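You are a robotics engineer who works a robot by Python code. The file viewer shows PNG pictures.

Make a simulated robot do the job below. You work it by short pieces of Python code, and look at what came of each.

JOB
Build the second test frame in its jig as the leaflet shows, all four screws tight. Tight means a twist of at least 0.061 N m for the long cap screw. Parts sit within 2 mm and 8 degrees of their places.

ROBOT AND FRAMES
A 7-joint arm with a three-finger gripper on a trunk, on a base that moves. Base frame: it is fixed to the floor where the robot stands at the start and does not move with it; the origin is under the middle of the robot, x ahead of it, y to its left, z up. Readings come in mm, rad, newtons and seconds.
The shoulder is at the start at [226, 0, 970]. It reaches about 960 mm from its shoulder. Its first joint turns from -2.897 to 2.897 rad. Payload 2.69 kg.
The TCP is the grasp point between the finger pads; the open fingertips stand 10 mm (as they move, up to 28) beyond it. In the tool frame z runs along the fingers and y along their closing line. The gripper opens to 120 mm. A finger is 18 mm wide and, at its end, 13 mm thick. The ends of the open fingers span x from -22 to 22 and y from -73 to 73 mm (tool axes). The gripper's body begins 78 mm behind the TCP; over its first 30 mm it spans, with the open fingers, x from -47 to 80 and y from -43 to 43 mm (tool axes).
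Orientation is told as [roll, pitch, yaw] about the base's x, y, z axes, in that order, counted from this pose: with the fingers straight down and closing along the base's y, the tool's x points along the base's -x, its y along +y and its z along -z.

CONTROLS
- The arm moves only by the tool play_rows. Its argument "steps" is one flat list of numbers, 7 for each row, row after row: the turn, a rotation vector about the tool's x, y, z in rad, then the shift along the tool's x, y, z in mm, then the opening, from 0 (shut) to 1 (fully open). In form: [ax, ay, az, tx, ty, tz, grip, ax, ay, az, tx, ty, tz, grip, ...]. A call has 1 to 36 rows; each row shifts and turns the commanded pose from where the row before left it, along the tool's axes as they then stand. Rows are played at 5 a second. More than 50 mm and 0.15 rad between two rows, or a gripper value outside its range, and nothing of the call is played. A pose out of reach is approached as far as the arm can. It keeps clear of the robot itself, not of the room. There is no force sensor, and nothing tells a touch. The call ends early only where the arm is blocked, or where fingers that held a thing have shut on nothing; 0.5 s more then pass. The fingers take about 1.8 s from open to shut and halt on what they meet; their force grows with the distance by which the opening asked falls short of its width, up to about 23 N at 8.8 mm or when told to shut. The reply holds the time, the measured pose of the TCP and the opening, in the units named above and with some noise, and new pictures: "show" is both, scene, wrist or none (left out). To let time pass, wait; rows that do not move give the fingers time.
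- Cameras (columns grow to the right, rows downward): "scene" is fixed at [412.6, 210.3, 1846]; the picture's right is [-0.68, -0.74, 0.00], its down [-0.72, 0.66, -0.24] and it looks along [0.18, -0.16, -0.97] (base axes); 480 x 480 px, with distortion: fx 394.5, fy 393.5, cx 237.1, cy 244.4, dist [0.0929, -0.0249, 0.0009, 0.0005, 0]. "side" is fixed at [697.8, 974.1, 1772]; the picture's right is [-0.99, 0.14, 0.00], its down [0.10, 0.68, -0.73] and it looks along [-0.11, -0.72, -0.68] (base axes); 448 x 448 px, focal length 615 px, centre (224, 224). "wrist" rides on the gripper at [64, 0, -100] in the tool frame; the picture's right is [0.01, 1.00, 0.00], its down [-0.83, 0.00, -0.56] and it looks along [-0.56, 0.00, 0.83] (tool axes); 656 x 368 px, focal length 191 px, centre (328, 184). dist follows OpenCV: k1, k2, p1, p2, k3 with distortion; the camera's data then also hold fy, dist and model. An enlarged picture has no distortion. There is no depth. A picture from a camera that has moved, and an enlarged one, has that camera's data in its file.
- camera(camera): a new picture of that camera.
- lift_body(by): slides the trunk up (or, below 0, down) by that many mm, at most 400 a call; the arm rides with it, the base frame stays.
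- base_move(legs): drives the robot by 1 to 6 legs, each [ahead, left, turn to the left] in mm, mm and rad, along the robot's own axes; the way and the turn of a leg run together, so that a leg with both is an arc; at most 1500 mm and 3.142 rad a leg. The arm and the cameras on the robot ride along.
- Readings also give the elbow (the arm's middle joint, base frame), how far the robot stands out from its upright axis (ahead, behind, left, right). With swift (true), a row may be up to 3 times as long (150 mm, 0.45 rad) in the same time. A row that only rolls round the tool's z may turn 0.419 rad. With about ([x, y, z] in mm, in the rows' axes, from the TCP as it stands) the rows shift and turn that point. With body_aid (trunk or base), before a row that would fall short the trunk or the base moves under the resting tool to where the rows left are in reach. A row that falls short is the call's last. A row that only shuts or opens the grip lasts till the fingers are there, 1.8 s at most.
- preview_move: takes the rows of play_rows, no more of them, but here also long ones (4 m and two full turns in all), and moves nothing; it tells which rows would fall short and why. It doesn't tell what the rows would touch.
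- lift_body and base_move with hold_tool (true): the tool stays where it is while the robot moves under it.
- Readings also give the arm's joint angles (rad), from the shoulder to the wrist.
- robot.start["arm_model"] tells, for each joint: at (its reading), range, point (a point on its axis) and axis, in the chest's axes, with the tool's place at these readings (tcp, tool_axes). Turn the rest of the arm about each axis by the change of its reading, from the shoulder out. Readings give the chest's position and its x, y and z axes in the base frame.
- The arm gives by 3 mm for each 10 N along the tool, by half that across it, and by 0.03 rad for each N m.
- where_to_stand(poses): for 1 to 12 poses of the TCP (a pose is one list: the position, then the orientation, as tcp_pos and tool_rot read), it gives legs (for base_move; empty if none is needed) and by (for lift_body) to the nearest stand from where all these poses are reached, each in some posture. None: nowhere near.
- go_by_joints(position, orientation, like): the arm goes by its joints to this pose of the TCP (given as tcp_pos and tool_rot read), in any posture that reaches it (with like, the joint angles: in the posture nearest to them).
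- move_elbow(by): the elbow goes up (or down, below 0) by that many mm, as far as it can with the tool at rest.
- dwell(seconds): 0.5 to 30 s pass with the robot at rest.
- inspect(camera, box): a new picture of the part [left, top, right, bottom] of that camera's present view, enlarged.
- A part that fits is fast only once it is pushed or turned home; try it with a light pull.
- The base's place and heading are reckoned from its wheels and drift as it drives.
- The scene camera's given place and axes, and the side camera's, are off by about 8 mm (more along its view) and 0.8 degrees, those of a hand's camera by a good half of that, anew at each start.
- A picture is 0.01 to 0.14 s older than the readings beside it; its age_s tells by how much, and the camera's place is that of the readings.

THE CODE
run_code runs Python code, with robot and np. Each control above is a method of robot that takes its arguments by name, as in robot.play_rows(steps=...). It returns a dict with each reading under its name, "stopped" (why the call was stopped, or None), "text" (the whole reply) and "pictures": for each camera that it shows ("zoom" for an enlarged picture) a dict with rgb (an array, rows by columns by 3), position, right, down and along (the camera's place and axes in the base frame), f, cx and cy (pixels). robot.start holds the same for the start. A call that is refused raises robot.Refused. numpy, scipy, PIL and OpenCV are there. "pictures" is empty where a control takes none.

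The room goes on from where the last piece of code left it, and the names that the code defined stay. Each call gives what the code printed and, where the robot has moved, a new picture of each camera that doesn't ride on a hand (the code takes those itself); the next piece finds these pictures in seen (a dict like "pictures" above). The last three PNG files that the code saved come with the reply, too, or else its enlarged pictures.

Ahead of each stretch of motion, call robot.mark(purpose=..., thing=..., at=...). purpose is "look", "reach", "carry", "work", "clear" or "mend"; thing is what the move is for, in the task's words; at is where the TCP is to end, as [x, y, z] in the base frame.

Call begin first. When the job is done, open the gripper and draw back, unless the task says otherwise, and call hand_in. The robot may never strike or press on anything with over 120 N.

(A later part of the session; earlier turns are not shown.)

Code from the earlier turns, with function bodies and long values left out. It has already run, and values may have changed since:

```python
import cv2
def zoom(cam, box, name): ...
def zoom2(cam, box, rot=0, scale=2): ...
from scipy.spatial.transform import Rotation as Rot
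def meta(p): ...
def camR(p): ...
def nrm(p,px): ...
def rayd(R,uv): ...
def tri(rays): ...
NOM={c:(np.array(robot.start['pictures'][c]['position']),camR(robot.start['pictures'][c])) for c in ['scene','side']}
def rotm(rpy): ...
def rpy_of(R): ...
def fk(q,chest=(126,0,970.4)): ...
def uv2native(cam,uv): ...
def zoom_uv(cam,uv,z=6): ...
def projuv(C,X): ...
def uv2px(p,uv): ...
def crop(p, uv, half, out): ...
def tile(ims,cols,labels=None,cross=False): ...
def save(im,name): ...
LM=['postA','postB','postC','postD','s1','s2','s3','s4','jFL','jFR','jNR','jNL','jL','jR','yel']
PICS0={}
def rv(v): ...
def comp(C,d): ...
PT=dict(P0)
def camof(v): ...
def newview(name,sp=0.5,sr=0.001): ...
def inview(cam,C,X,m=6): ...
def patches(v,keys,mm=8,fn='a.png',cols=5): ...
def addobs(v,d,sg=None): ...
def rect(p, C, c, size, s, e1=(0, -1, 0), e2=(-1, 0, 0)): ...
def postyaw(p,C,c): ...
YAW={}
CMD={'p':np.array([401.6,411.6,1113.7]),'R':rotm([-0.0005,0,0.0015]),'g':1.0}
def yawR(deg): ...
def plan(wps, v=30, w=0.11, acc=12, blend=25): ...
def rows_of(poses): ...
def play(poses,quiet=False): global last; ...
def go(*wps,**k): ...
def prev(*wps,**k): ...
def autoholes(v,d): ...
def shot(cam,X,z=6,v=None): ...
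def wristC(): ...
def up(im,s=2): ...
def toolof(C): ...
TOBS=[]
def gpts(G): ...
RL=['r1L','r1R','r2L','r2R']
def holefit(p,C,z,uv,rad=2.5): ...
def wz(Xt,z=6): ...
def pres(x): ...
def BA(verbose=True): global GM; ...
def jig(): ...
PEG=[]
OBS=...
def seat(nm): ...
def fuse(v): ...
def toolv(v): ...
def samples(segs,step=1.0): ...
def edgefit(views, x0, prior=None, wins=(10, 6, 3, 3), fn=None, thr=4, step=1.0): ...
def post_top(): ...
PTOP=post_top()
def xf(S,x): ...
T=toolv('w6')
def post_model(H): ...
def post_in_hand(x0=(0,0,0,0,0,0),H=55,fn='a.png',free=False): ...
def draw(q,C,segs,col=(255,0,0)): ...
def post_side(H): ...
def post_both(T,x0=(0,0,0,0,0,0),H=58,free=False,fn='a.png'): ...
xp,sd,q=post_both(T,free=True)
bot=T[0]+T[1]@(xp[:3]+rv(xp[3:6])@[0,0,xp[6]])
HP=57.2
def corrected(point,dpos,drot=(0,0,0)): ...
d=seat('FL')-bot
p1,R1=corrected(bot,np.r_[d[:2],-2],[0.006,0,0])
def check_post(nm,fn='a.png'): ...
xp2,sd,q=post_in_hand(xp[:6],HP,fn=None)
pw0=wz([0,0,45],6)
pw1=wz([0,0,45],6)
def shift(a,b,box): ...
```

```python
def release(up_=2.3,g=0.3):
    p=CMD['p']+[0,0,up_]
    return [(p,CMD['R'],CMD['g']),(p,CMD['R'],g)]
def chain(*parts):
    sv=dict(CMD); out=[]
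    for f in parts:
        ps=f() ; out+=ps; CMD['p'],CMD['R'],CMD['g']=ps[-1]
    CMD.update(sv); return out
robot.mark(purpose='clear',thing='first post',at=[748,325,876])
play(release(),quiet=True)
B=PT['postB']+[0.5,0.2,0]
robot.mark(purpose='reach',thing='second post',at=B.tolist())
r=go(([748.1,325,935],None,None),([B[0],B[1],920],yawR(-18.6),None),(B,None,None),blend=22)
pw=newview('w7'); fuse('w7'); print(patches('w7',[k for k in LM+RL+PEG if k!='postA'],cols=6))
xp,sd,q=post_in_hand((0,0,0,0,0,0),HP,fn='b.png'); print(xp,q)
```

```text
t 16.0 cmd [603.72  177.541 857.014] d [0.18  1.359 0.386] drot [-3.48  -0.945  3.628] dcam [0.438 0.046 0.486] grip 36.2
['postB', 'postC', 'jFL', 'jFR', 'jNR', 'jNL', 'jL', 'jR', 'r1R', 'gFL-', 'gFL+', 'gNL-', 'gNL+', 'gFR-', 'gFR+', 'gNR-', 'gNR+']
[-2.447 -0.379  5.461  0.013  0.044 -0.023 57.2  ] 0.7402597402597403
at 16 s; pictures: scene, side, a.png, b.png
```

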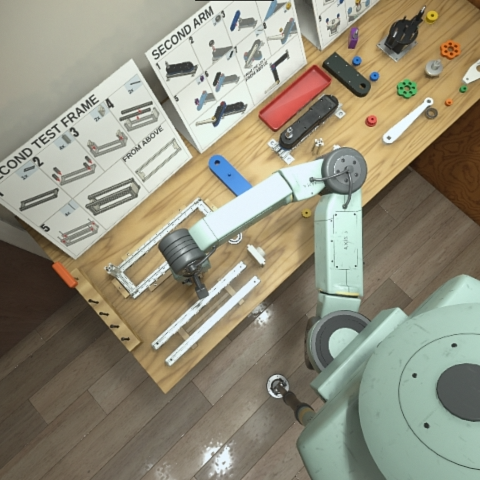

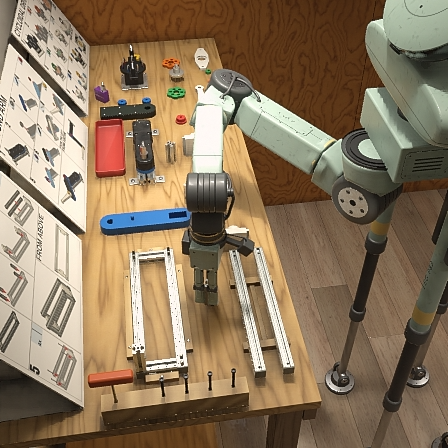

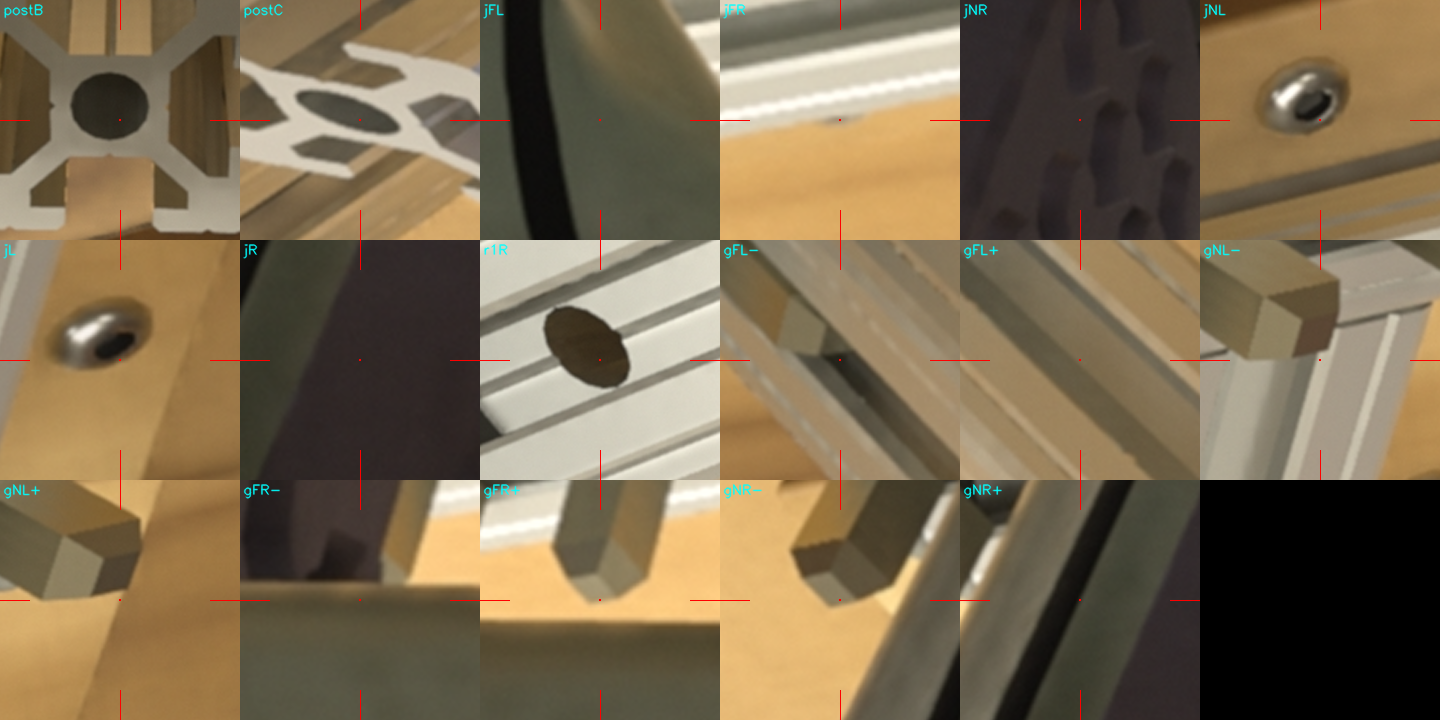

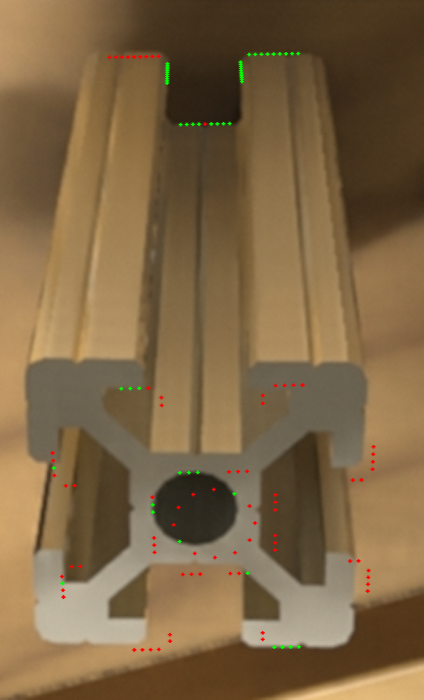

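```python
autoholes('w7',dict(postB=(110,106),postC=(108,111)))
addobs('w7',dict(jNL=(112,104),jL=(114,103)))
addobs('w7',{'r1R':(107,107),'gNL-':(115,94),'gNL+':(117,93),'gFR+':(120,108),'gNR-':(112,107)},sg=2)
BA(0); T=toolv('w7'); print(T[0]-CMD['p'],1e3*Rot.from_matrix(T[1]@CMD['R'].T).as_rotvec())
def post_init(z=0.4):
    p=wz([0,0,0],6); uv,dia=holefit(p,p['Ct'],z,projuv(p['Ct'],[0,0,z]))
    d=rayd(p['Ct'][1],uv); c=p['Ct'][0]+d*(z-p['Ct'][0][2])/d[2]; print('hole',c,dia); return np.r_[c,0,0,0]
def post_in_hand(x0=None,H=57.2,fn='a.png'):
    if x0 is None: x0=post_init()
    p=wz([0,0,22],4.8)
    return edgefit([(p,lambda x:(p['Ct'],xf(post_model(x[6]),x)))],np.r_[x0,H],prior=lambda x:np.r_[(x[6]-H)/0.02,x[3:5]/0.02],fn=fn,step=0.5,wins=(5,3,2,2))
xp,sd,q=post_in_hand(fn='b.png'); print(xp,q)
assert q>0.85 and np.abs(xp[:2]).max()<3
p1=CMD['p']+CMD['R']@np.array([xp[0],xp[1]-0.1,0])
r=play([(p1,CMD['R'],0.24),(p1,CMD['R'],0.08)])
xp,sd,q=post_in_hand(fn='b.png'); print(xp,q)
assert 18<r['grip_width']<21
S=seat('NL')
robot.mark(purpose='carry',thing='second post',at=[S[0],S[1],877])
r=go(([p1[0],p1[1],912],None,None),([S[0]-0.5,S[1],912],yawR(0),None),([S[0]-0.5,S[1],890],None,None))
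pw=newview('w8'); fuse('w8'); print(patches('w8',[k for k in LM+RL+PEG if k not in('postA','postB')],cols=6))
pg=shot('side',CMD['p']+[0,0,10],3.5); save(up(pg['rgb']),'c.png')
```

```text
postB dia 5.13 [109.783 106.191]
postC dia 4.98 [108.176 112.203]
[1.182 0.697 0.727] [-4.538 -0.934  2.347]
hole [ 1.684 -1.584  0.4  ] 5.139044013171262
[ 1.612 -1.589  0.436 -0.002  0.002  0.007 57.201] 0.9147286821705426
t 16.9 cmd [601.653 176.454 857.014] d [ 0.247 -0.454 -0.214] drot [-1.583 -1.579  3.63 ] dcam [-0.496  0.432 -0.114] grip 20.0
hole [-0.436 -0.108  0.4  ] 5.1050584650224975
[-0.51  -0.101  0.428 -0.008  0.004 -0.001 57.2  ] 0.8796992481203008
t 19.3 cmd [674.734 324.815 890.   ] d [ 0.866 -0.315  0.5  ] drot [ 2.999 -1.003 -1.998] dcam [-0.834 -0.515 -0.5  ] grip 20.0
['s1', 's2', 's3', 'jFL', 'jFR', 'jNR', 'jNL', 'jL', 'jR', 'gFL-', 'gFL+', 'gNL-', 'gNL+', 'gFR-', 'gFR+', 'gNR+']
at 19 s; pictures: scene, side, b.png, a.png, c.png
```

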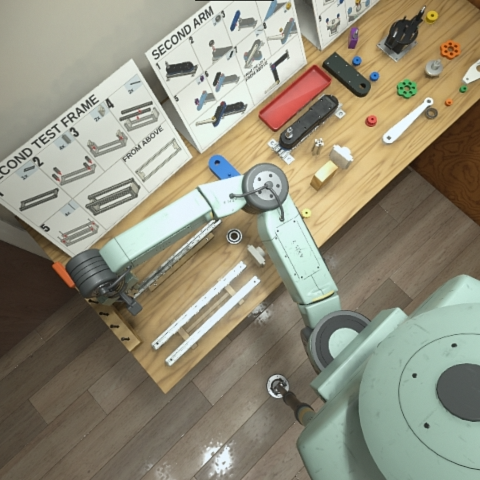

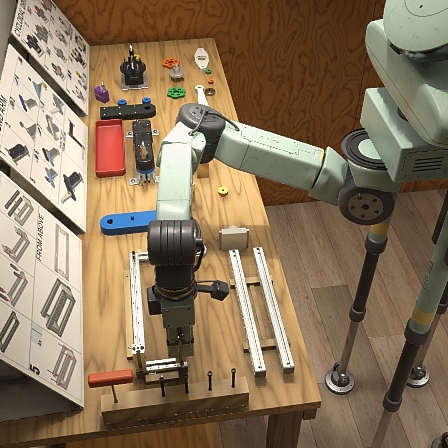

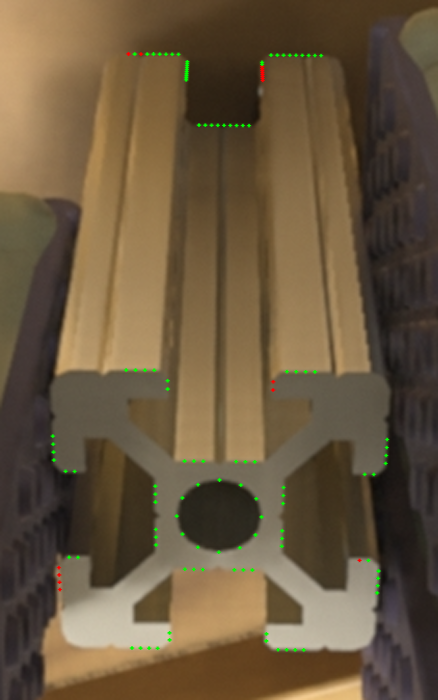

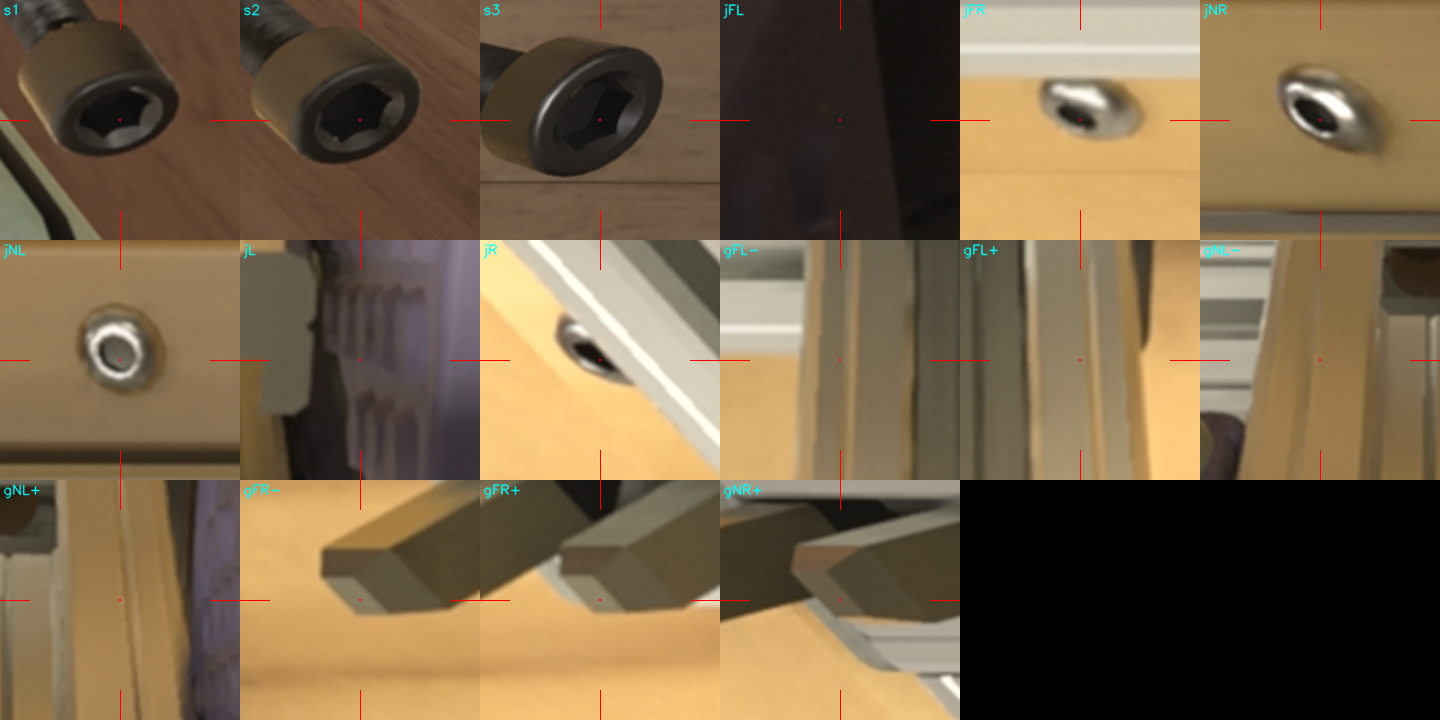

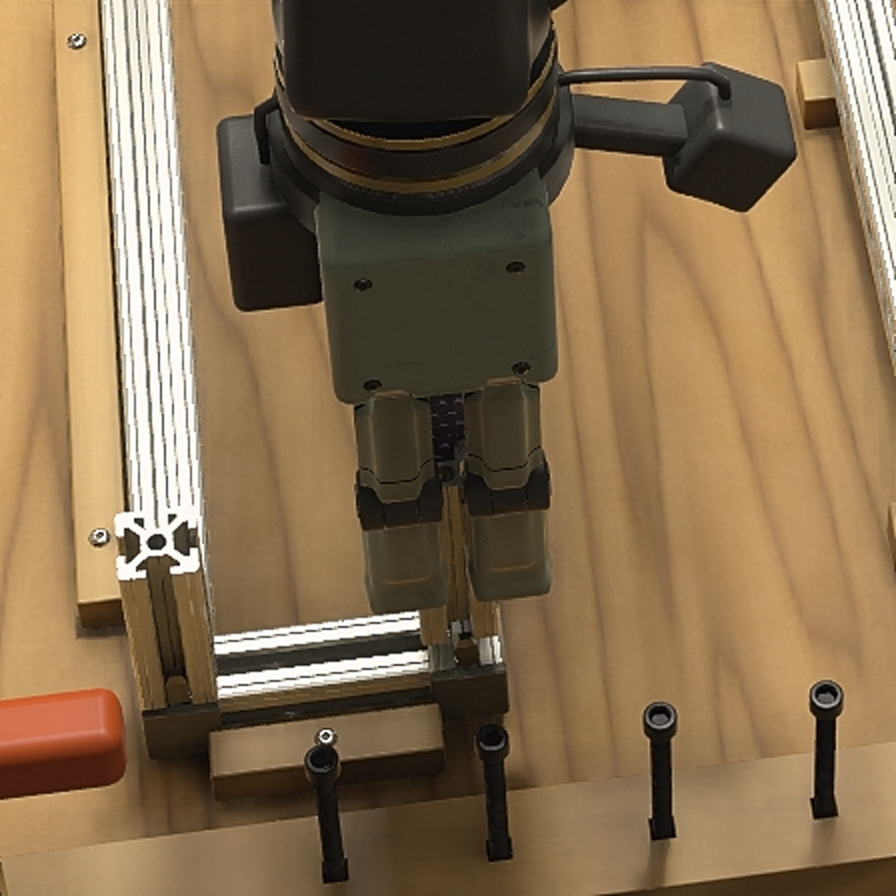

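```python
addobs('w8',dict(s1=(117,115),s2=(117,114),s3=(116,112),jFR=(116,116),jNR=(114,114),jNL=(117,112)))
for i,px in enumerate([(363,285),(516,267),(373,385.5),(521,368)]): TOBS.append(('w8','side',i,nrm(pg,np.array(px)/2),0.5/pg['f']))
BA(0); T=toolv('w8'); print(T[0]-CMD['p'],1e3*Rot.from_matrix(T[1]@CMD['R'].T).as_rotvec())
xp,sd,q=post_both(T,xp[:6],HP); print(xp,q)
bot=T[0]+T[1]@(xp[:3]+rv(xp[3:6])@[0,0,xp[6]]); tilt=rpy_of(T[1]@rv(xp[3:6])); print('bottom',bot,'seat',seat('NL'),1e3*tilt)
```

```text
[ 0.316 -0.311  0.173] [ 1.939 -1.255 -2.059]
[-0.918 -0.097  1.189 -0.008  0.005 -0.001 57.203] 0.8926553672316384
bottom [675.758 324.968 831.784] seat [675.313 324.734 829.529] [ 9.806  3.699 -1.07 ]
at 19 s; pictures: a.png
```

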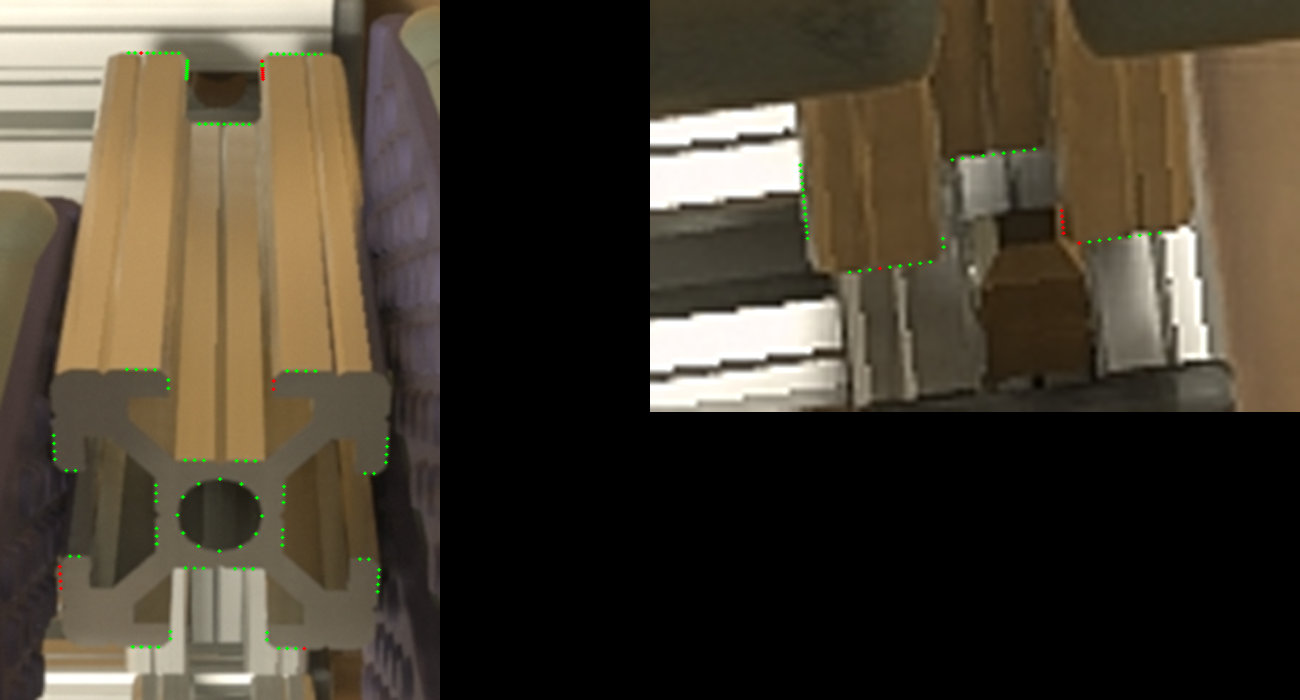

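```python
def seat_post(nm,bot,tilt,press=1.5):
    d=seat(nm)-bot; h=-d[2]+10
    p1,R1=corrected(bot,np.r_[d[:2],-1],-0.8*tilt)
    return play([(p1,R1,CMD['g'])]+[(p1-[0,0,z],R1,CMD['g']) for z in np.array([0.12,0.35,0.65,0.9,1])*(h-1+press)])
r=seat_post('NL',bot,tilt)
check_post('NL'); print(post_in_hand(xp[:6],fn=None))
```

```text
t 20.7 cmd [674.116 325.037 876.241] d [0.384 1.063 2.459] drot [-0.154 -0.044 -2.868] dcam [1.08  0.934 1.652] grip 20.0
(array([-0.813, -0.104,  1.012, -0.007,  0.004, -0.001, 57.199]), array([0.09 , 0.021, 0.152, 0.001, 0.001, 0.002, 0.02 ]), 0.9534883720930233)
at 21 s; pictures: scene, side, a.png
```

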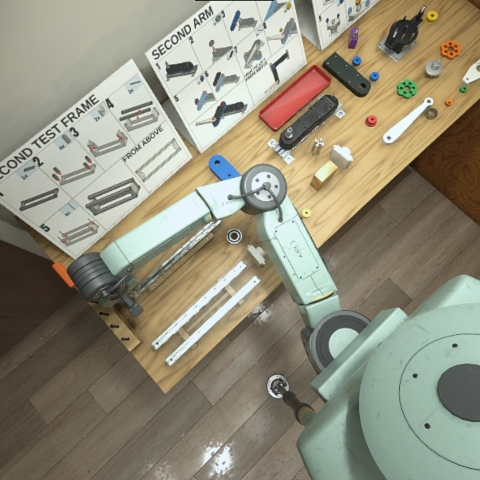

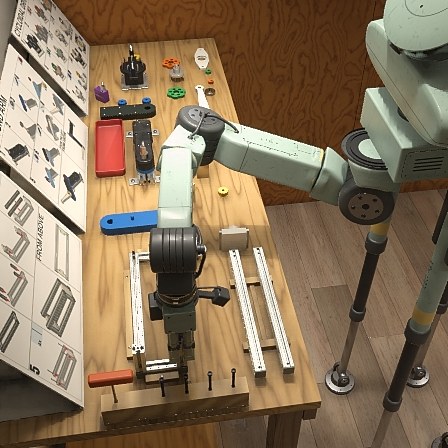

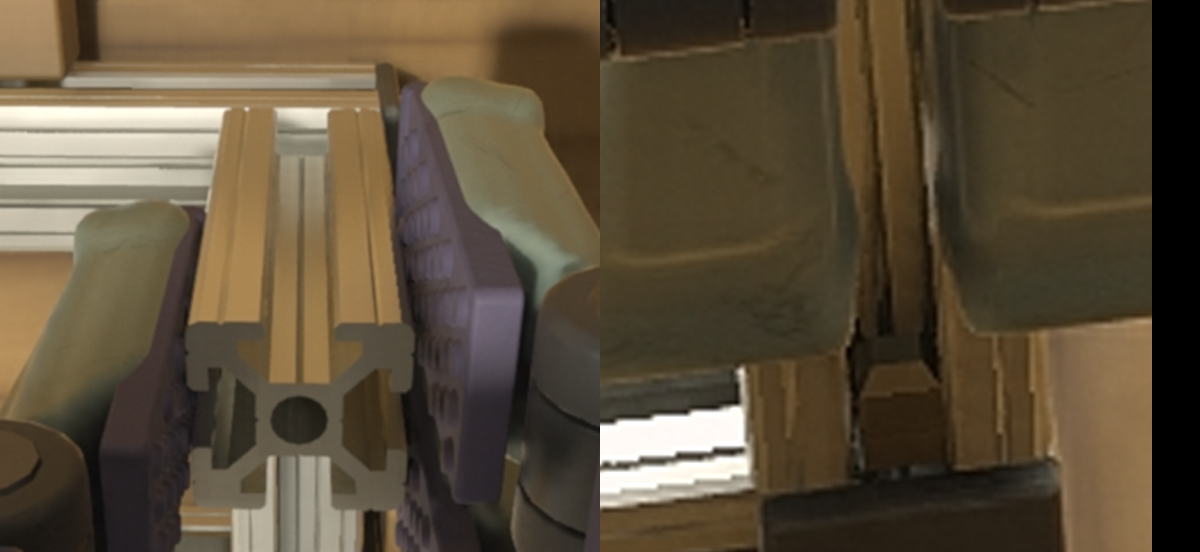

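```python
robot.mark(purpose='clear',thing='second post',at=[674,325,878])
play(release(1.5),quiet=True)
B=PT['postC']+[-0.8,-0.5,0]; p0=CMD['p']
wp=[([p0[0],p0[1],935],None,None),([B[0],B[1],922],yawR(-41.8),None),(B,None,None)]
prev(*wp,v=40,blend=22)
robot.mark(purpose='reach',thing='third post',at=B.tolist())
r=go(*wp,v=40,blend=22); print(r['joint angles'],r['elbow'])
pw=newview('w9'); fuse('w9'); print(patches('w9',[k for k in LM+RL+PEG if k not in('postA','postB')],cols=6))
save(up(pw['rgb'],1.5),'c.png')
xp,sd,q=post_in_hand(fn='b.png'); print(xp,q)
```

```text
18 every row is in reach
t 25.6 cmd [ 609.251 -134.178  856.757] d [ 3.049 -0.022  0.343] drot [0.497 3.571 6.551] dcam [ 1.16  -0.78   0.143] grip 36.3
[1.621, 1.784, -1.351, 2.094, -1.274, 1.653, -1.908] [283.6, -278.5, 1052.4]
['postC', 'postD', 'jR', 'yel', 'gFR-']
hole [0.356 0.248 0.4  ] 5.100184899744483
[ 0.721  0.223 -0.2   -0.006 -0.005  0.007 57.201] 0.9090909090909091
at 26 s; pictures: scene, side, a.png, c.png, b.png
```

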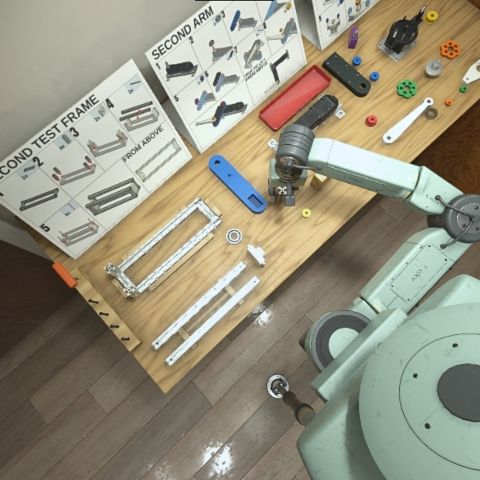

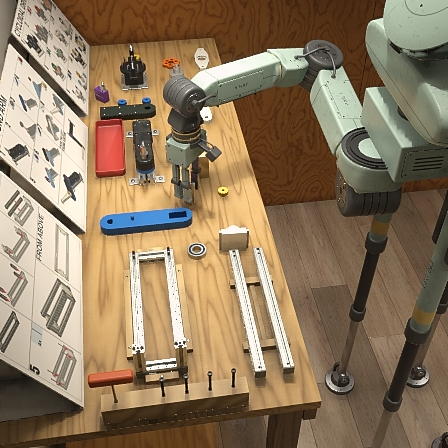

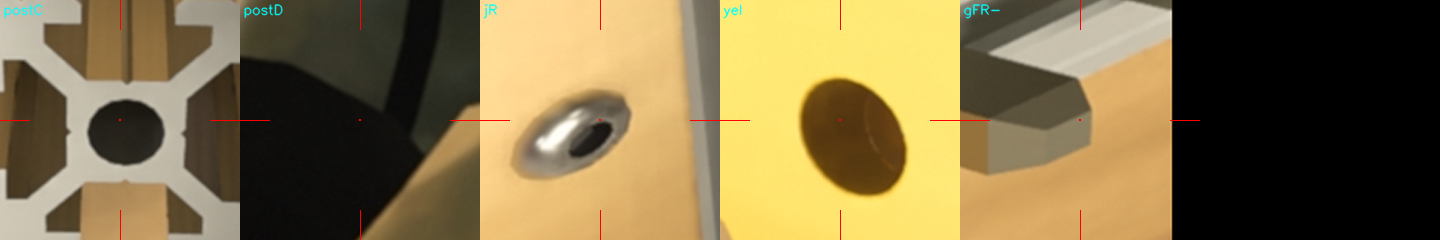

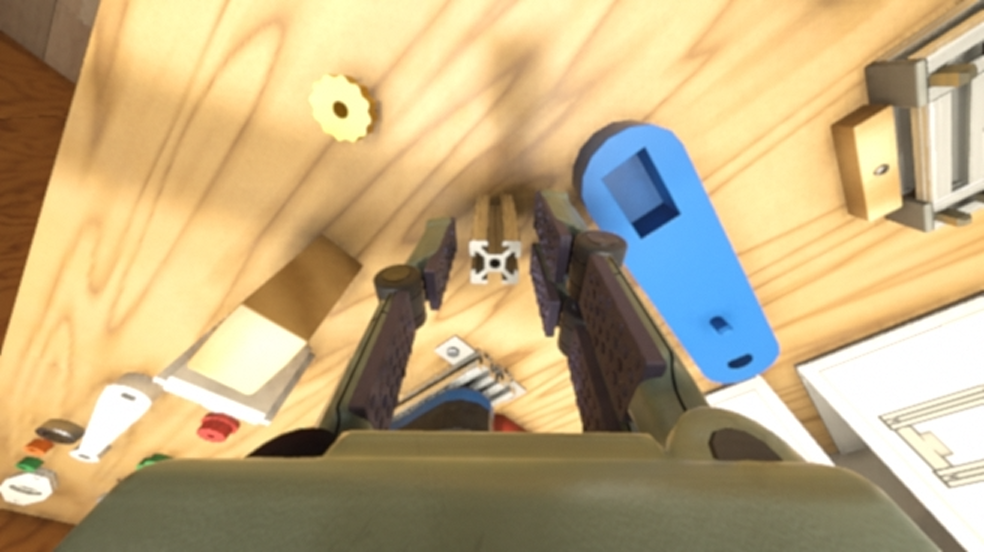

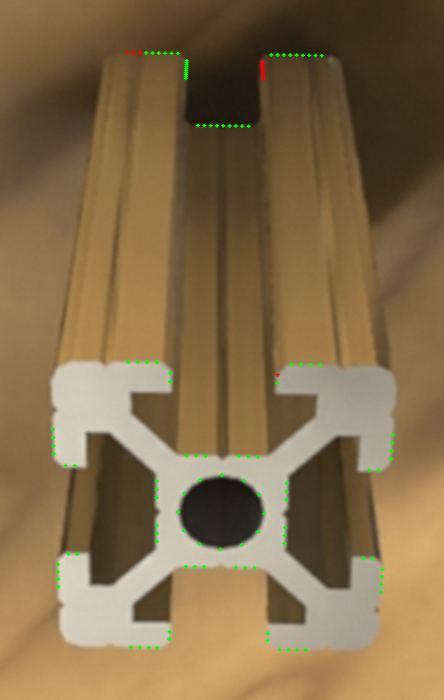

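```python
autoholes('w9',dict(postC=(126,132),yel=(133,137))); addobs('w9',dict(jR=(111,140)))
def frame_shift():
    for cam,half in (('side',50),('scene',42)):
        for nm in ['FR','NR']:
            a=PICS0[cam,nm]; uv=nrm(a,(250,250)); b=crop(zoom_uv(cam,uv),uv,half,500); s,v=shift(a,b,(130,100,370,400)); print(cam,nm,s/a['f']*np.linalg.norm(seat(nm)-NOM[cam][0]),round(v,3))
frame_shift()
def post_top_fit(nm,fn=None,cams=('scene','side')):
    X=seat(nm)+[0,0,HP-10]; vs=[]
    for c in cams:
        p=shot(c,X); vs.append((p,lambda x,p=p:(p['C'],xf(PTOP,np.r_[x[:3],0,0,x[3]]))))
    x,sd,q=edgefit(vs,np.r_[X,0],prior=lambda x:[(x[2]-X[2])/(3 if len(cams)>1 else 0.01)],wins=(3,2,2),step=0.5,fn=fn); return x,q
for nm in ['FL','NL']:
    x,q=post_top_fit(nm); print(nm,x,x[:3]-seat(nm),q)
for nm,X in dict(railsR=[515,70,830],railsL=[512,350,830],pl1=[535,40,850]).items():
    for cam in ['scene','side']: PICS0[cam,nm]=shot(cam,X)
p1=CMD['p']+CMD['R']@np.array([0.5,0.15,0])
r=play([(p1,CMD['R'],0.24),(p1,CMD['R'],0.08)])
xp,sd,q=post_in_hand(fn=None); print(xp,q)
assert 18<r['grip_width']<21
S=seat('FR')
robot.mark(purpose='carry',thing='third post',at=[S[0],S[1],877])
r=go(([p1[0],p1[1],915],None,None),([S[0]-1.5,S[1],915],yawR(0),None),([S[0]-1.5,S[1],890],None,None),v=35)
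pw=newview('w10'); fuse('w10'); print(patches('w10',[k for k in LM+RL+PEG if k not in('postA','postB','postC')],cols=6))
pg=shot('side',CMD['p']+[0,0,10],3.5); save(up(pg['rgb']),'c.png')
```

```text
postC dia 5.09 [126.118 132.631]
yel dia 6.82 [133.434 138.229]
side FR [0.024 0.03 ] 0.995
side NR [ 0.003 -0.086] 0.982
scene FR [-0.043  0.086] 0.985
scene NR [ 0.091 -0.032] 0.973
FL [749.061 325.406 876.697   0.002] [-0.627  0.825 47.176] 0.9936708860759493
NL [674.926 325.073 876.702  -0.001] [-0.387  0.339 47.173] 0.9937106918238994
t 26.8 cmd [ 608.978 -133.733  856.757] d [ 3.222 -0.467  0.443] drot [ 1.18   4.314 -2.448] dcam [ 2.932 -0.425  0.643] grip 19.8
hole [ 0.356 -0.065  0.4  ] 5.0904237713720075
[ 0.594 -0.029 -0.022 -0.003 -0.004 -0.003 57.2  ] 0.8582089552238806
t 29.6 cmd [748.038  44.682 890.   ] d [-1.338  0.718  0.4  ] drot [ 1.    -4.     0.002] dcam [-1.838  1.618  1.2  ] grip 19.8
['jFL', 'jFR', 'jNR', 'jR', 'gFL-', 'gFR-', 'gFR+', 'gNR-', 'gNR+']
at 30 s; pictures: scene, side, a.png, c.png
```

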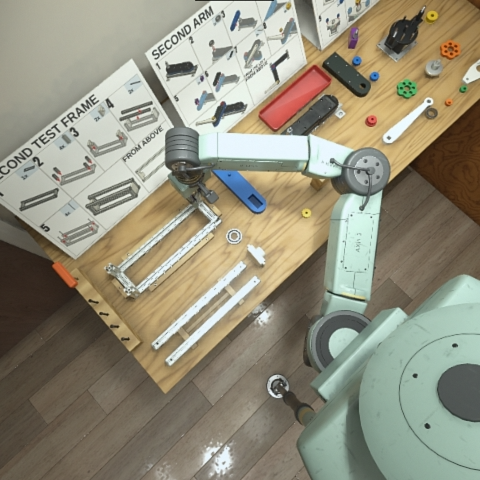

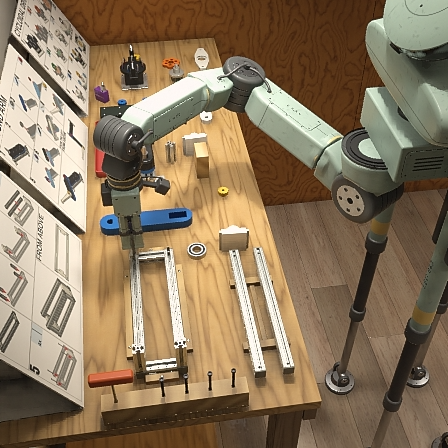

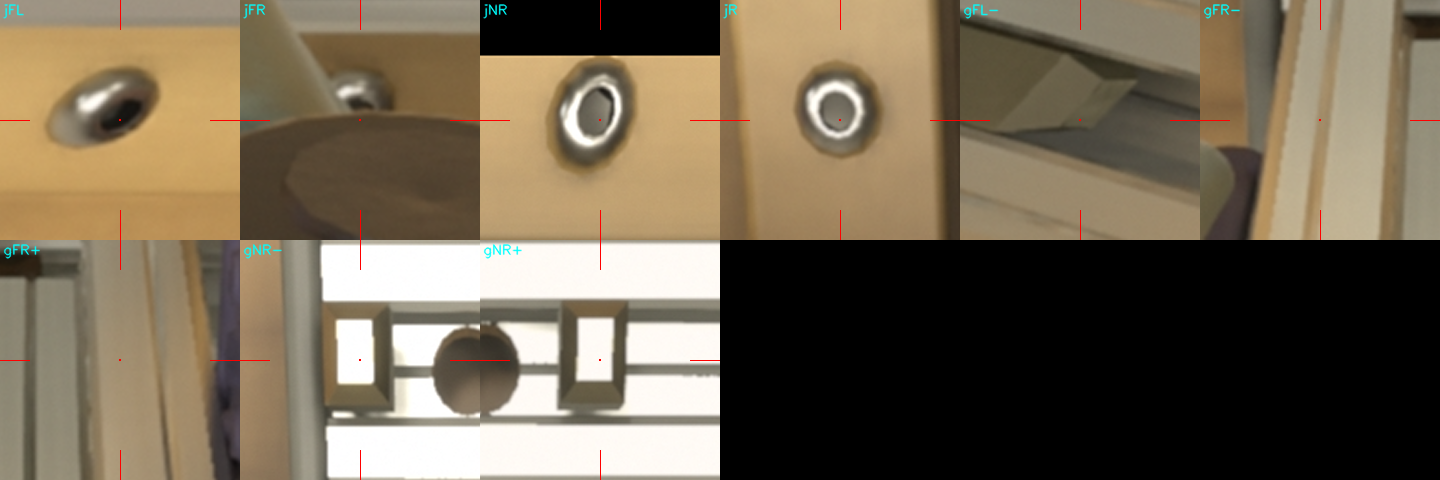

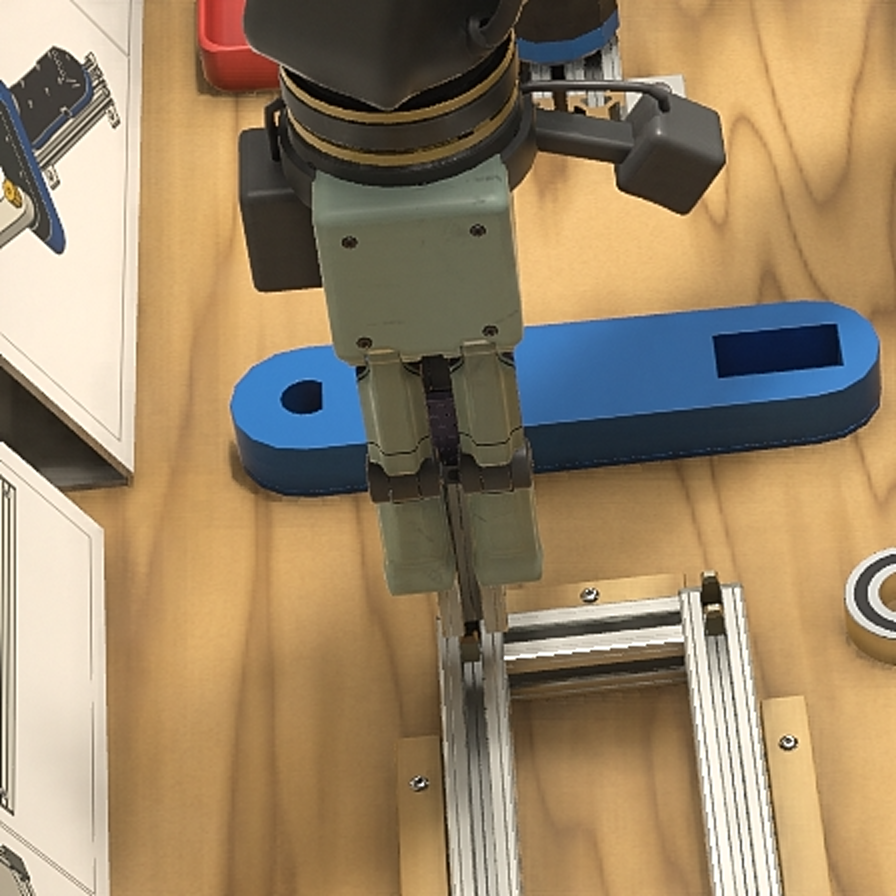

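```python
addobs('w10',dict(jFL=(121,116),jNR=(117,111),jR=(115,110))); addobs('w10',{'gNR-':(115,111.7),'gNR+':(115,109.5)},sg=1)
for i,px in enumerate([(349,242.5),(477,230),(364,344.5),(490,330.5)]): TOBS.append(('w10','side',i,nrm(pg,np.array(px)/2),0.5/pg['f']))
BA(1); T=toolv('w10'); print(T[0]-CMD['p'],1e3*Rot.from_matrix(T[1]@CMD['R'].T).as_rotvec())
xp,sd,q=post_both(T,xp[:6],HP); print(xp,q)
bot=T[0]+T[1]@(xp[:3]+rv(xp[3:6])@[0,0,xp[6]]); tilt=rpy_of(T[1]@rv(xp[3:6])); print('bottom',bot,'seat',seat('FR'),1e3*tilt)
```

```text
scene [  0.494   3.396  10.165 -12.188  -0.188   8.35 ] +- [1.126 1.382 1.89  1.268 1.097 0.882]
side [ 2.537  2.714  0.353 -1.155  3.56   1.968] +- [0.832 1.499 1.474 0.528 0.793 0.798]
he [-0.86   2.615  2.641  4.177 -5.557 -3.156] +- [0.082 1.02  1.55  0.686 0.597 0.761]
scene rms 0.48 27 
side rms 0.44 25 
w0 rms 0.42 12 [ 0.874  0.041 -0.723 -0.446  0.725  0.181]
w1 rms 0.43 9 [-0.244 -0.184 -0.226  0.006  0.039 -0.499]
w2 rms 0.41 13 [ 0.857 -0.259  0.404 -0.51  -0.078  0.739]
w3 rms 0.42 12 [-0.217  0.269 -0.788  0.282  0.343 -0.348]
w4 rms 0.39 10 [ 0.146 -0.063  0.147  0.132  0.411 -0.416]
w5 rms 0.53 9 [-0.425 -0.112  0.232 -0.574 -0.468 -0.706]
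w6 rms 0.5 6 [-1.043 -0.599 -0.018  1.068 -0.336  0.277]
w7 rms 1.31 9 [ 0.373  0.695  0.278 -0.73  -0.092  1.398]
w8 rms 0.37 6 [ 0.086  0.25   0.05  -0.527  0.119  0.247]
w9 rms 0.19 3 [-0.397 -0.577 -0.617  0.368 -0.055 -0.69 ]
w10 rms 0.31 5 [ 0.259  0.692  0.369  0.748 -0.007 -0.266]
GM [  17.015   41.756 -127.412  -91.337] [0.047 0.365 1.865 1.866] rms 0.42189384302366706
outlier w7 gNL- [-0.13   3.187]
outlier w7 gNL+ [-0.683  3.487]
[-0.74   1.412  0.926] [ 0.681 -2.693 -0.556]
[ 0.324 -0.093  0.492 -0.006 -0.002 -0.003 57.204] 0.9523809523809523
bottom [747.23   46.41  833.231] seat [749.678  44.596 829.458] [ 7.118 -4.477  2.058]
at 30 s; pictures: a.png
```

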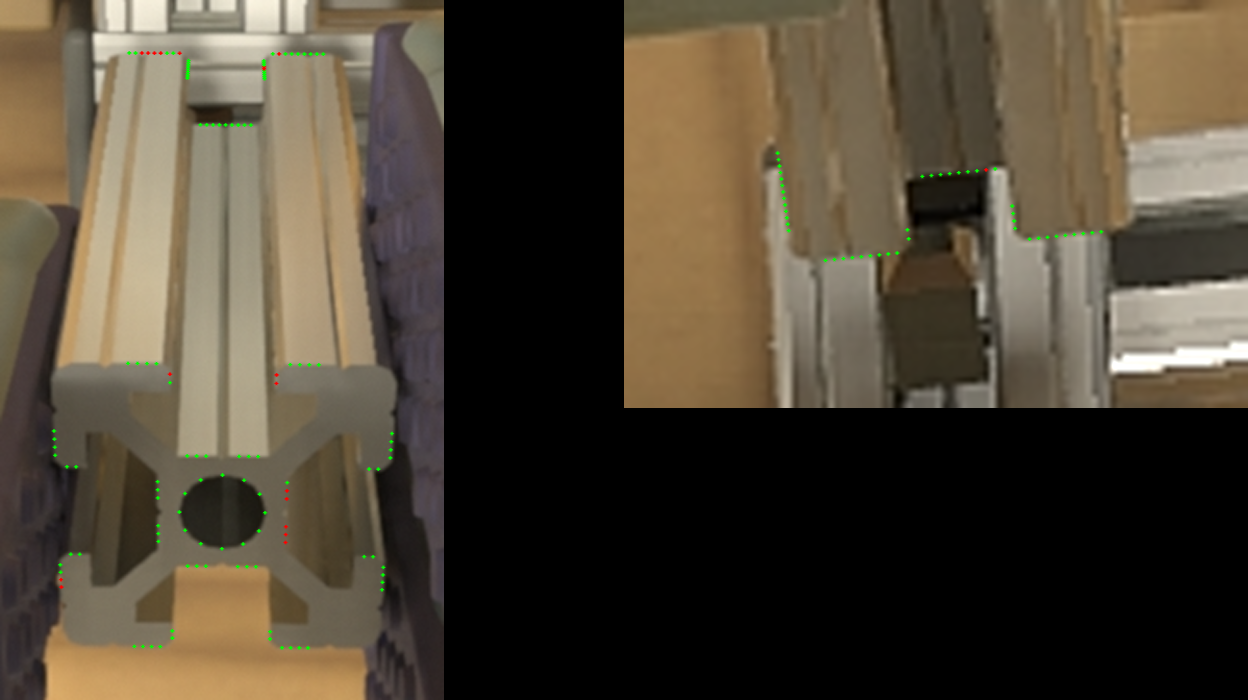

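```python
OBS[:]=[o for o in OBS if not(o[0]=='w7' and o[1].startswith('gNL'))]
r=seat_post('FR',bot,tilt)
check_post('FR'); print(post_in_hand(xp[:6],fn=None))
```

```text
t 30.9 cmd [750.687  43.19  874.733] d [0.513 1.11  1.567] drot [ 0.697 -0.577  0.654] dcam [-0.446  0.735  2.241] grip 19.8
(array([ 0.558, -0.084,  0.048, -0.006,  0.001, -0.002, 57.199]), array([0.076, 0.018, 0.129, 0.001, 0.001, 0.002, 0.02 ]), 0.9097744360902256)
at 31 s; pictures: scene, side, a.png
```

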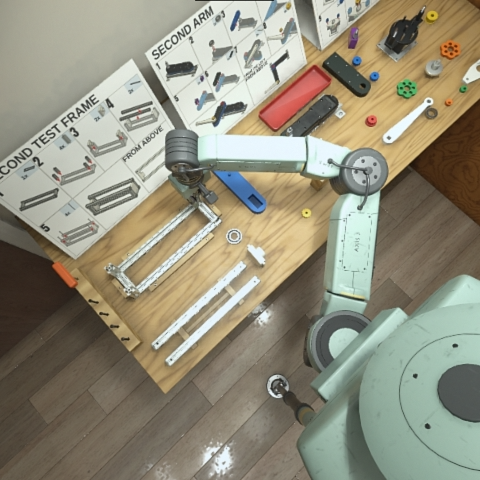

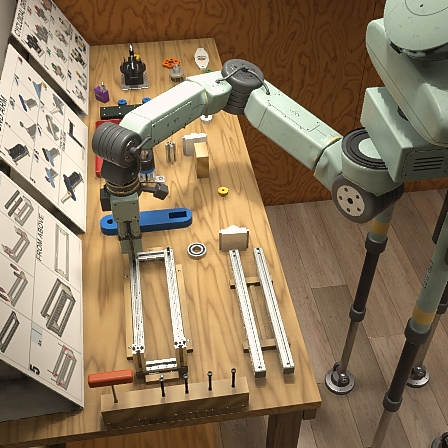

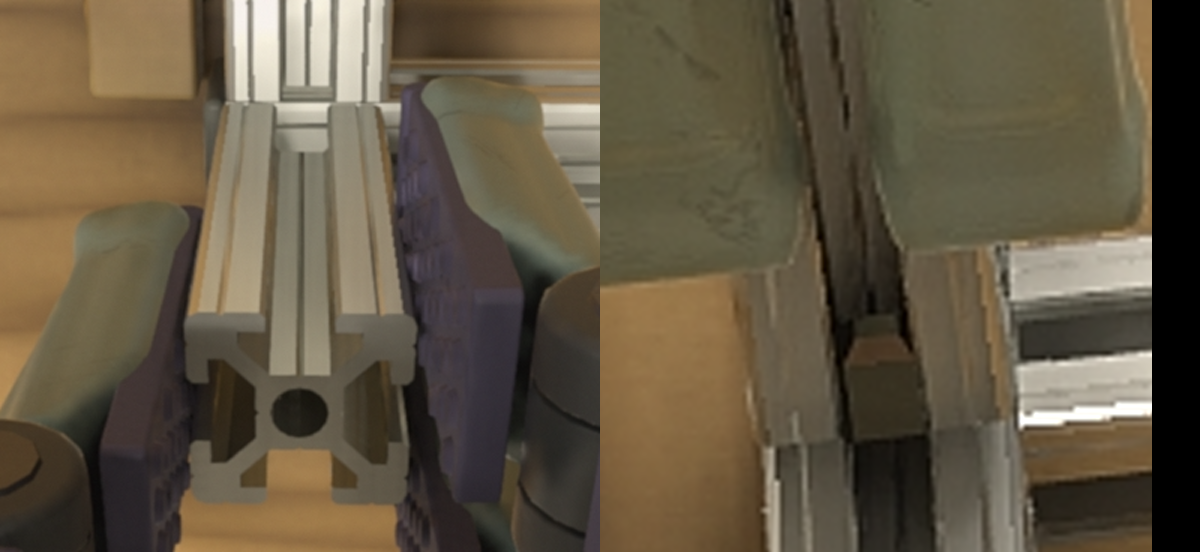

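```python
def boxsegs(lo,hi):
    S=[]
    for ax in range(3):
        o=[a for a in range(3) if a!=ax]
        for i in (0,1):
            for j in (0,1):
                a=np.zeros(3);a[o[0]]=(lo,hi)[i][o[0]];a[o[1]]=(lo,hi)[j][o[1]];b=a.copy();a[ax]=lo[ax];b[ax]=hi[ax];S.append([a,b])
    return np.array(S)
def fingersegs(p,R,w):
    S=np.r_[boxsegs([-22,w/2,-18],[22,w/2+13,28]),boxsegs([-9,-w/2-13,-18],[9,-w/2,28])]
    return np.asarray(p)+S@R.T
p=shot('side',[625,-300,840],5); q=crop(p,projuv(p['C'],[625,-300,840]),220,880)
save(draw(q,p['C'],fingersegs(PT['postD'],yawR(-32),32)),'a.png')
```

```text
at 31 s; pictures: a.png
```

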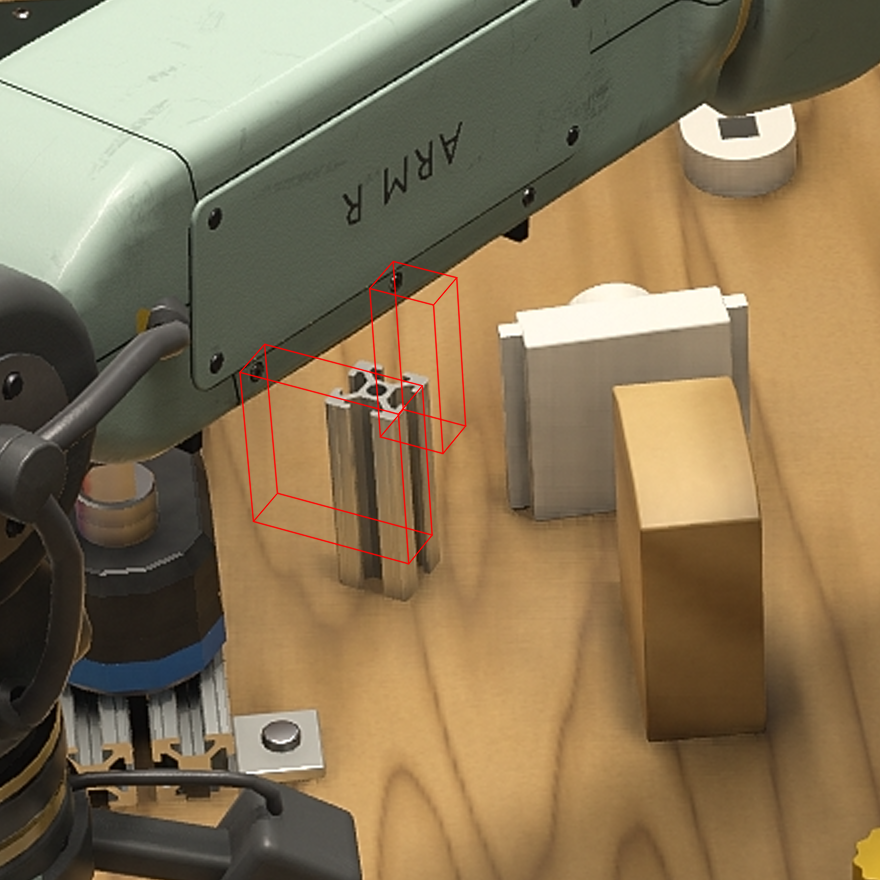

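```python
robot.mark(purpose='clear',thing='third post',at=[750,44,877])
play(release(1.5),quiet=True)
B=PT['postD']+[-1.5,0.3,0]; p0=CMD['p']
wp=[([p0[0],p0[1],938],None,None),([B[0],B[1],938],yawR(-32.2),0.28),(B,None,None)]
prev(*wp,v=40,blend=22)
robot.mark(purpose='reach',thing='fourth post',at=B.tolist())
r=go(*wp,v=40,acc=9,blend=22); print(r['joint angles'],r['elbow'])
pw=newview('w11'); fuse('w11'); print(patches('w11',[k for k in LM+RL+PEG if k not in('postA','postB','postC')],cols=6))
save(up(pw['rgb'],1.5),'c.png')
xp,sd,q=post_in_hand(fn='b.png'); print(xp,q)
```

```text
16 every row is in reach
t 35.8 cmd [ 638.534 -300.438  856.714] d [0.166 1.238 1.086] drot [-4.767  1.811  2.994] dcam [-1.178  0.034 -0.314] grip 32.9
[1.63, 1.772, -1.445, 1.653, -1.363, 1.681, -2.534] [280.5, -281.0, 1045.1]
['postD']
hole [-2.453  0.275  0.4  ] 5.112360101838698
[-2.252  0.254  0.006 -0.008 -0.    -0.001 57.201] 0.9140625
at 36 s; pictures: scene, side, a.png, c.png, b.png
```

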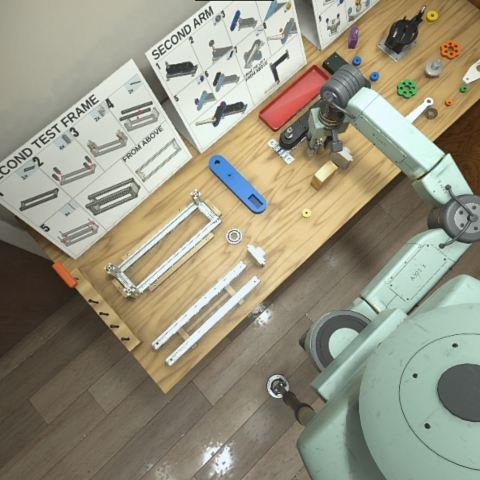

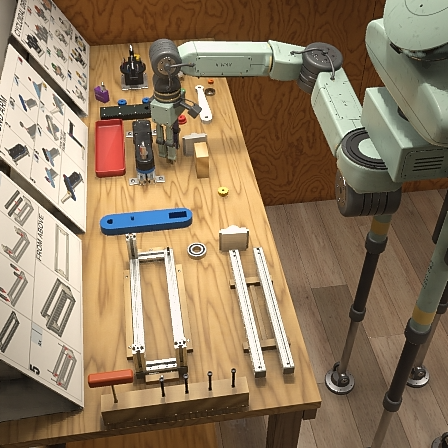

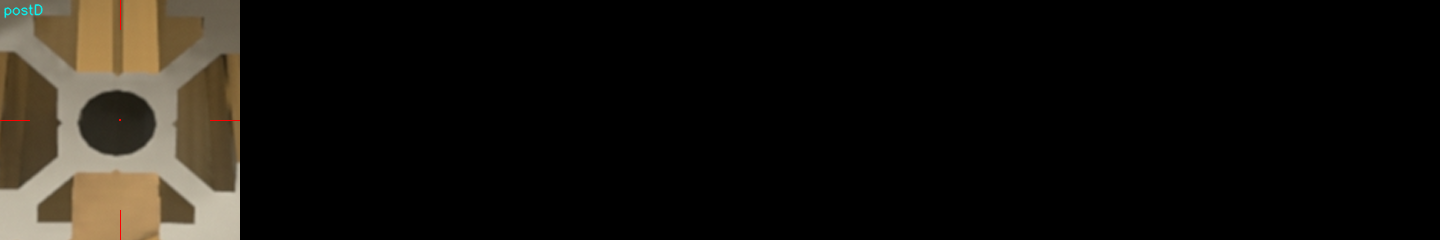

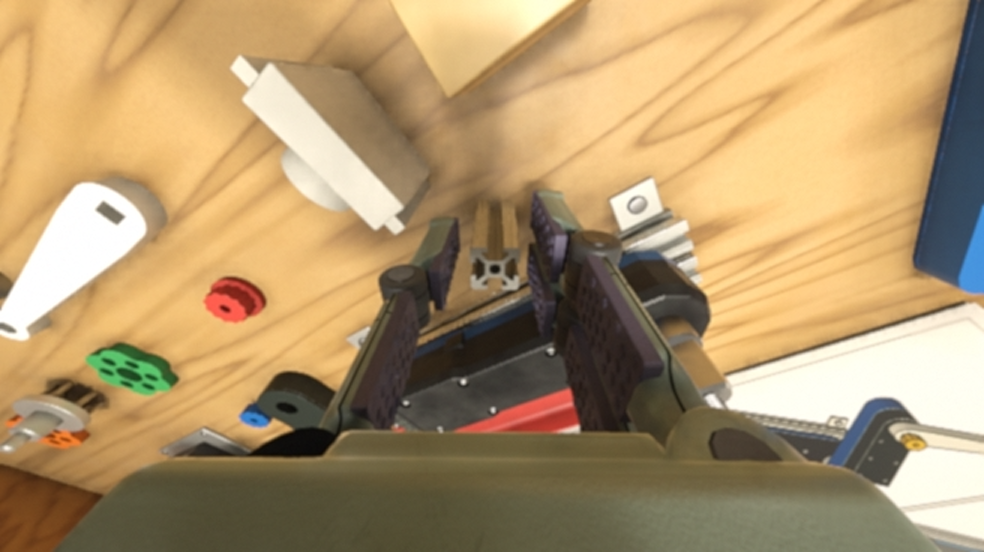

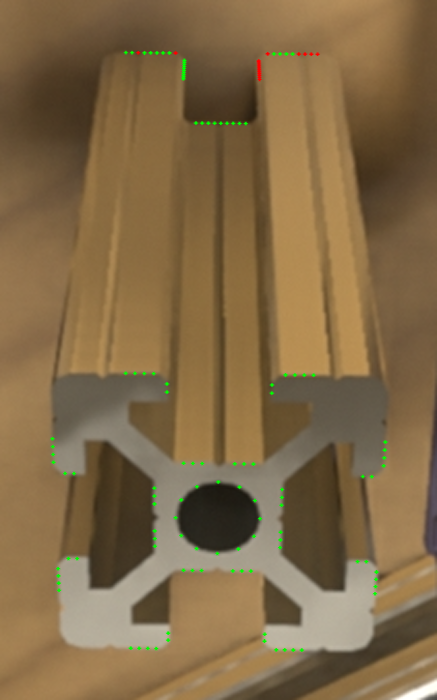

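```python
autoholes('w11',dict(postD=(117,123)))
PICS0['w11','pl2']=shot('wrist',[575,-326,845],2.4,v='w11')
PICS0['side','pl2b']=shot('side',[575,-326,845]); PICS0['scene','pl2b']=shot('scene',[575,-300,845])
x,q=post_top_fit('FR'); print('FR',x,x[:3]-seat('FR'),q); frame_shift()
p1=CMD['p']+CMD['R']@np.array([-2.0,0.3,0])
r=play([(p1,CMD['R'],0.24),(p1,CMD['R'],0.08)])
xp,sd,q=post_in_hand(fn=None); print(xp,q)
assert 18<r['grip_width']<21
S=seat('NR')
robot.mark(purpose='carry',thing='fourth post',at=[S[0],S[1],877])
r=go(([p1[0],p1[1],930],None,None),([645,-200,930],yawR(-26),None),([S[0],S[1]-1.5,918],yawR(0),None),([S[0],S[1]-1.5,890],None,None),v=38,acc=10)
pw=newview('w12'); fuse('w12'); LK=[k for k in LM+RL+PEG if k[0]!='p']; print(patches('w12',LK,cols=6))
pg=shot('side',CMD['p']+[0,0,10],3.5); save(up(pg['rgb']),'c.png')
```

```text
postD dia 5.12 [117.164 123.255]
FR [750.287  43.77  876.569   0.002] [ 0.609 -0.826 47.111] 1.0
side FR [-0.359  3.798] 0.722
side NR [-0.257 -0.176] 0.974
scene FR [-12.321  10.436] 0.559
scene NR [ 0.043 -0.28 ] 0.977
t 36.6 cmd [ 640.387 -301.25   856.714] d [1.013 1.05  0.786] drot [-4.767  1.811  2.994] dcam [-0.73   1.146  0.186] grip 20.2
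hole [ 1.04  -0.072  0.4  ] 5.098721921782633
[ 1.145 -0.059  0.106 -0.008 -0.001 -0.003 57.2  ] 0.8968253968253969
t 40.1 cmd [675.291  42.99  890.   ] d [ 0.509 -0.29   0.6  ] drot [ 1.002  4.999 -1.002] dcam [ 1.709 -0.49   1.7  ] grip 20.2
['jFL', 'jFR', 'jNR', 'jNL', 'jL', 'jR', 'gFL-', 'gFL+', 'gNL-', 'gFR-', 'gFR+', 'gNR-', 'gNR+']
at 40 s; pictures: scene, side, a.png, c.png
```

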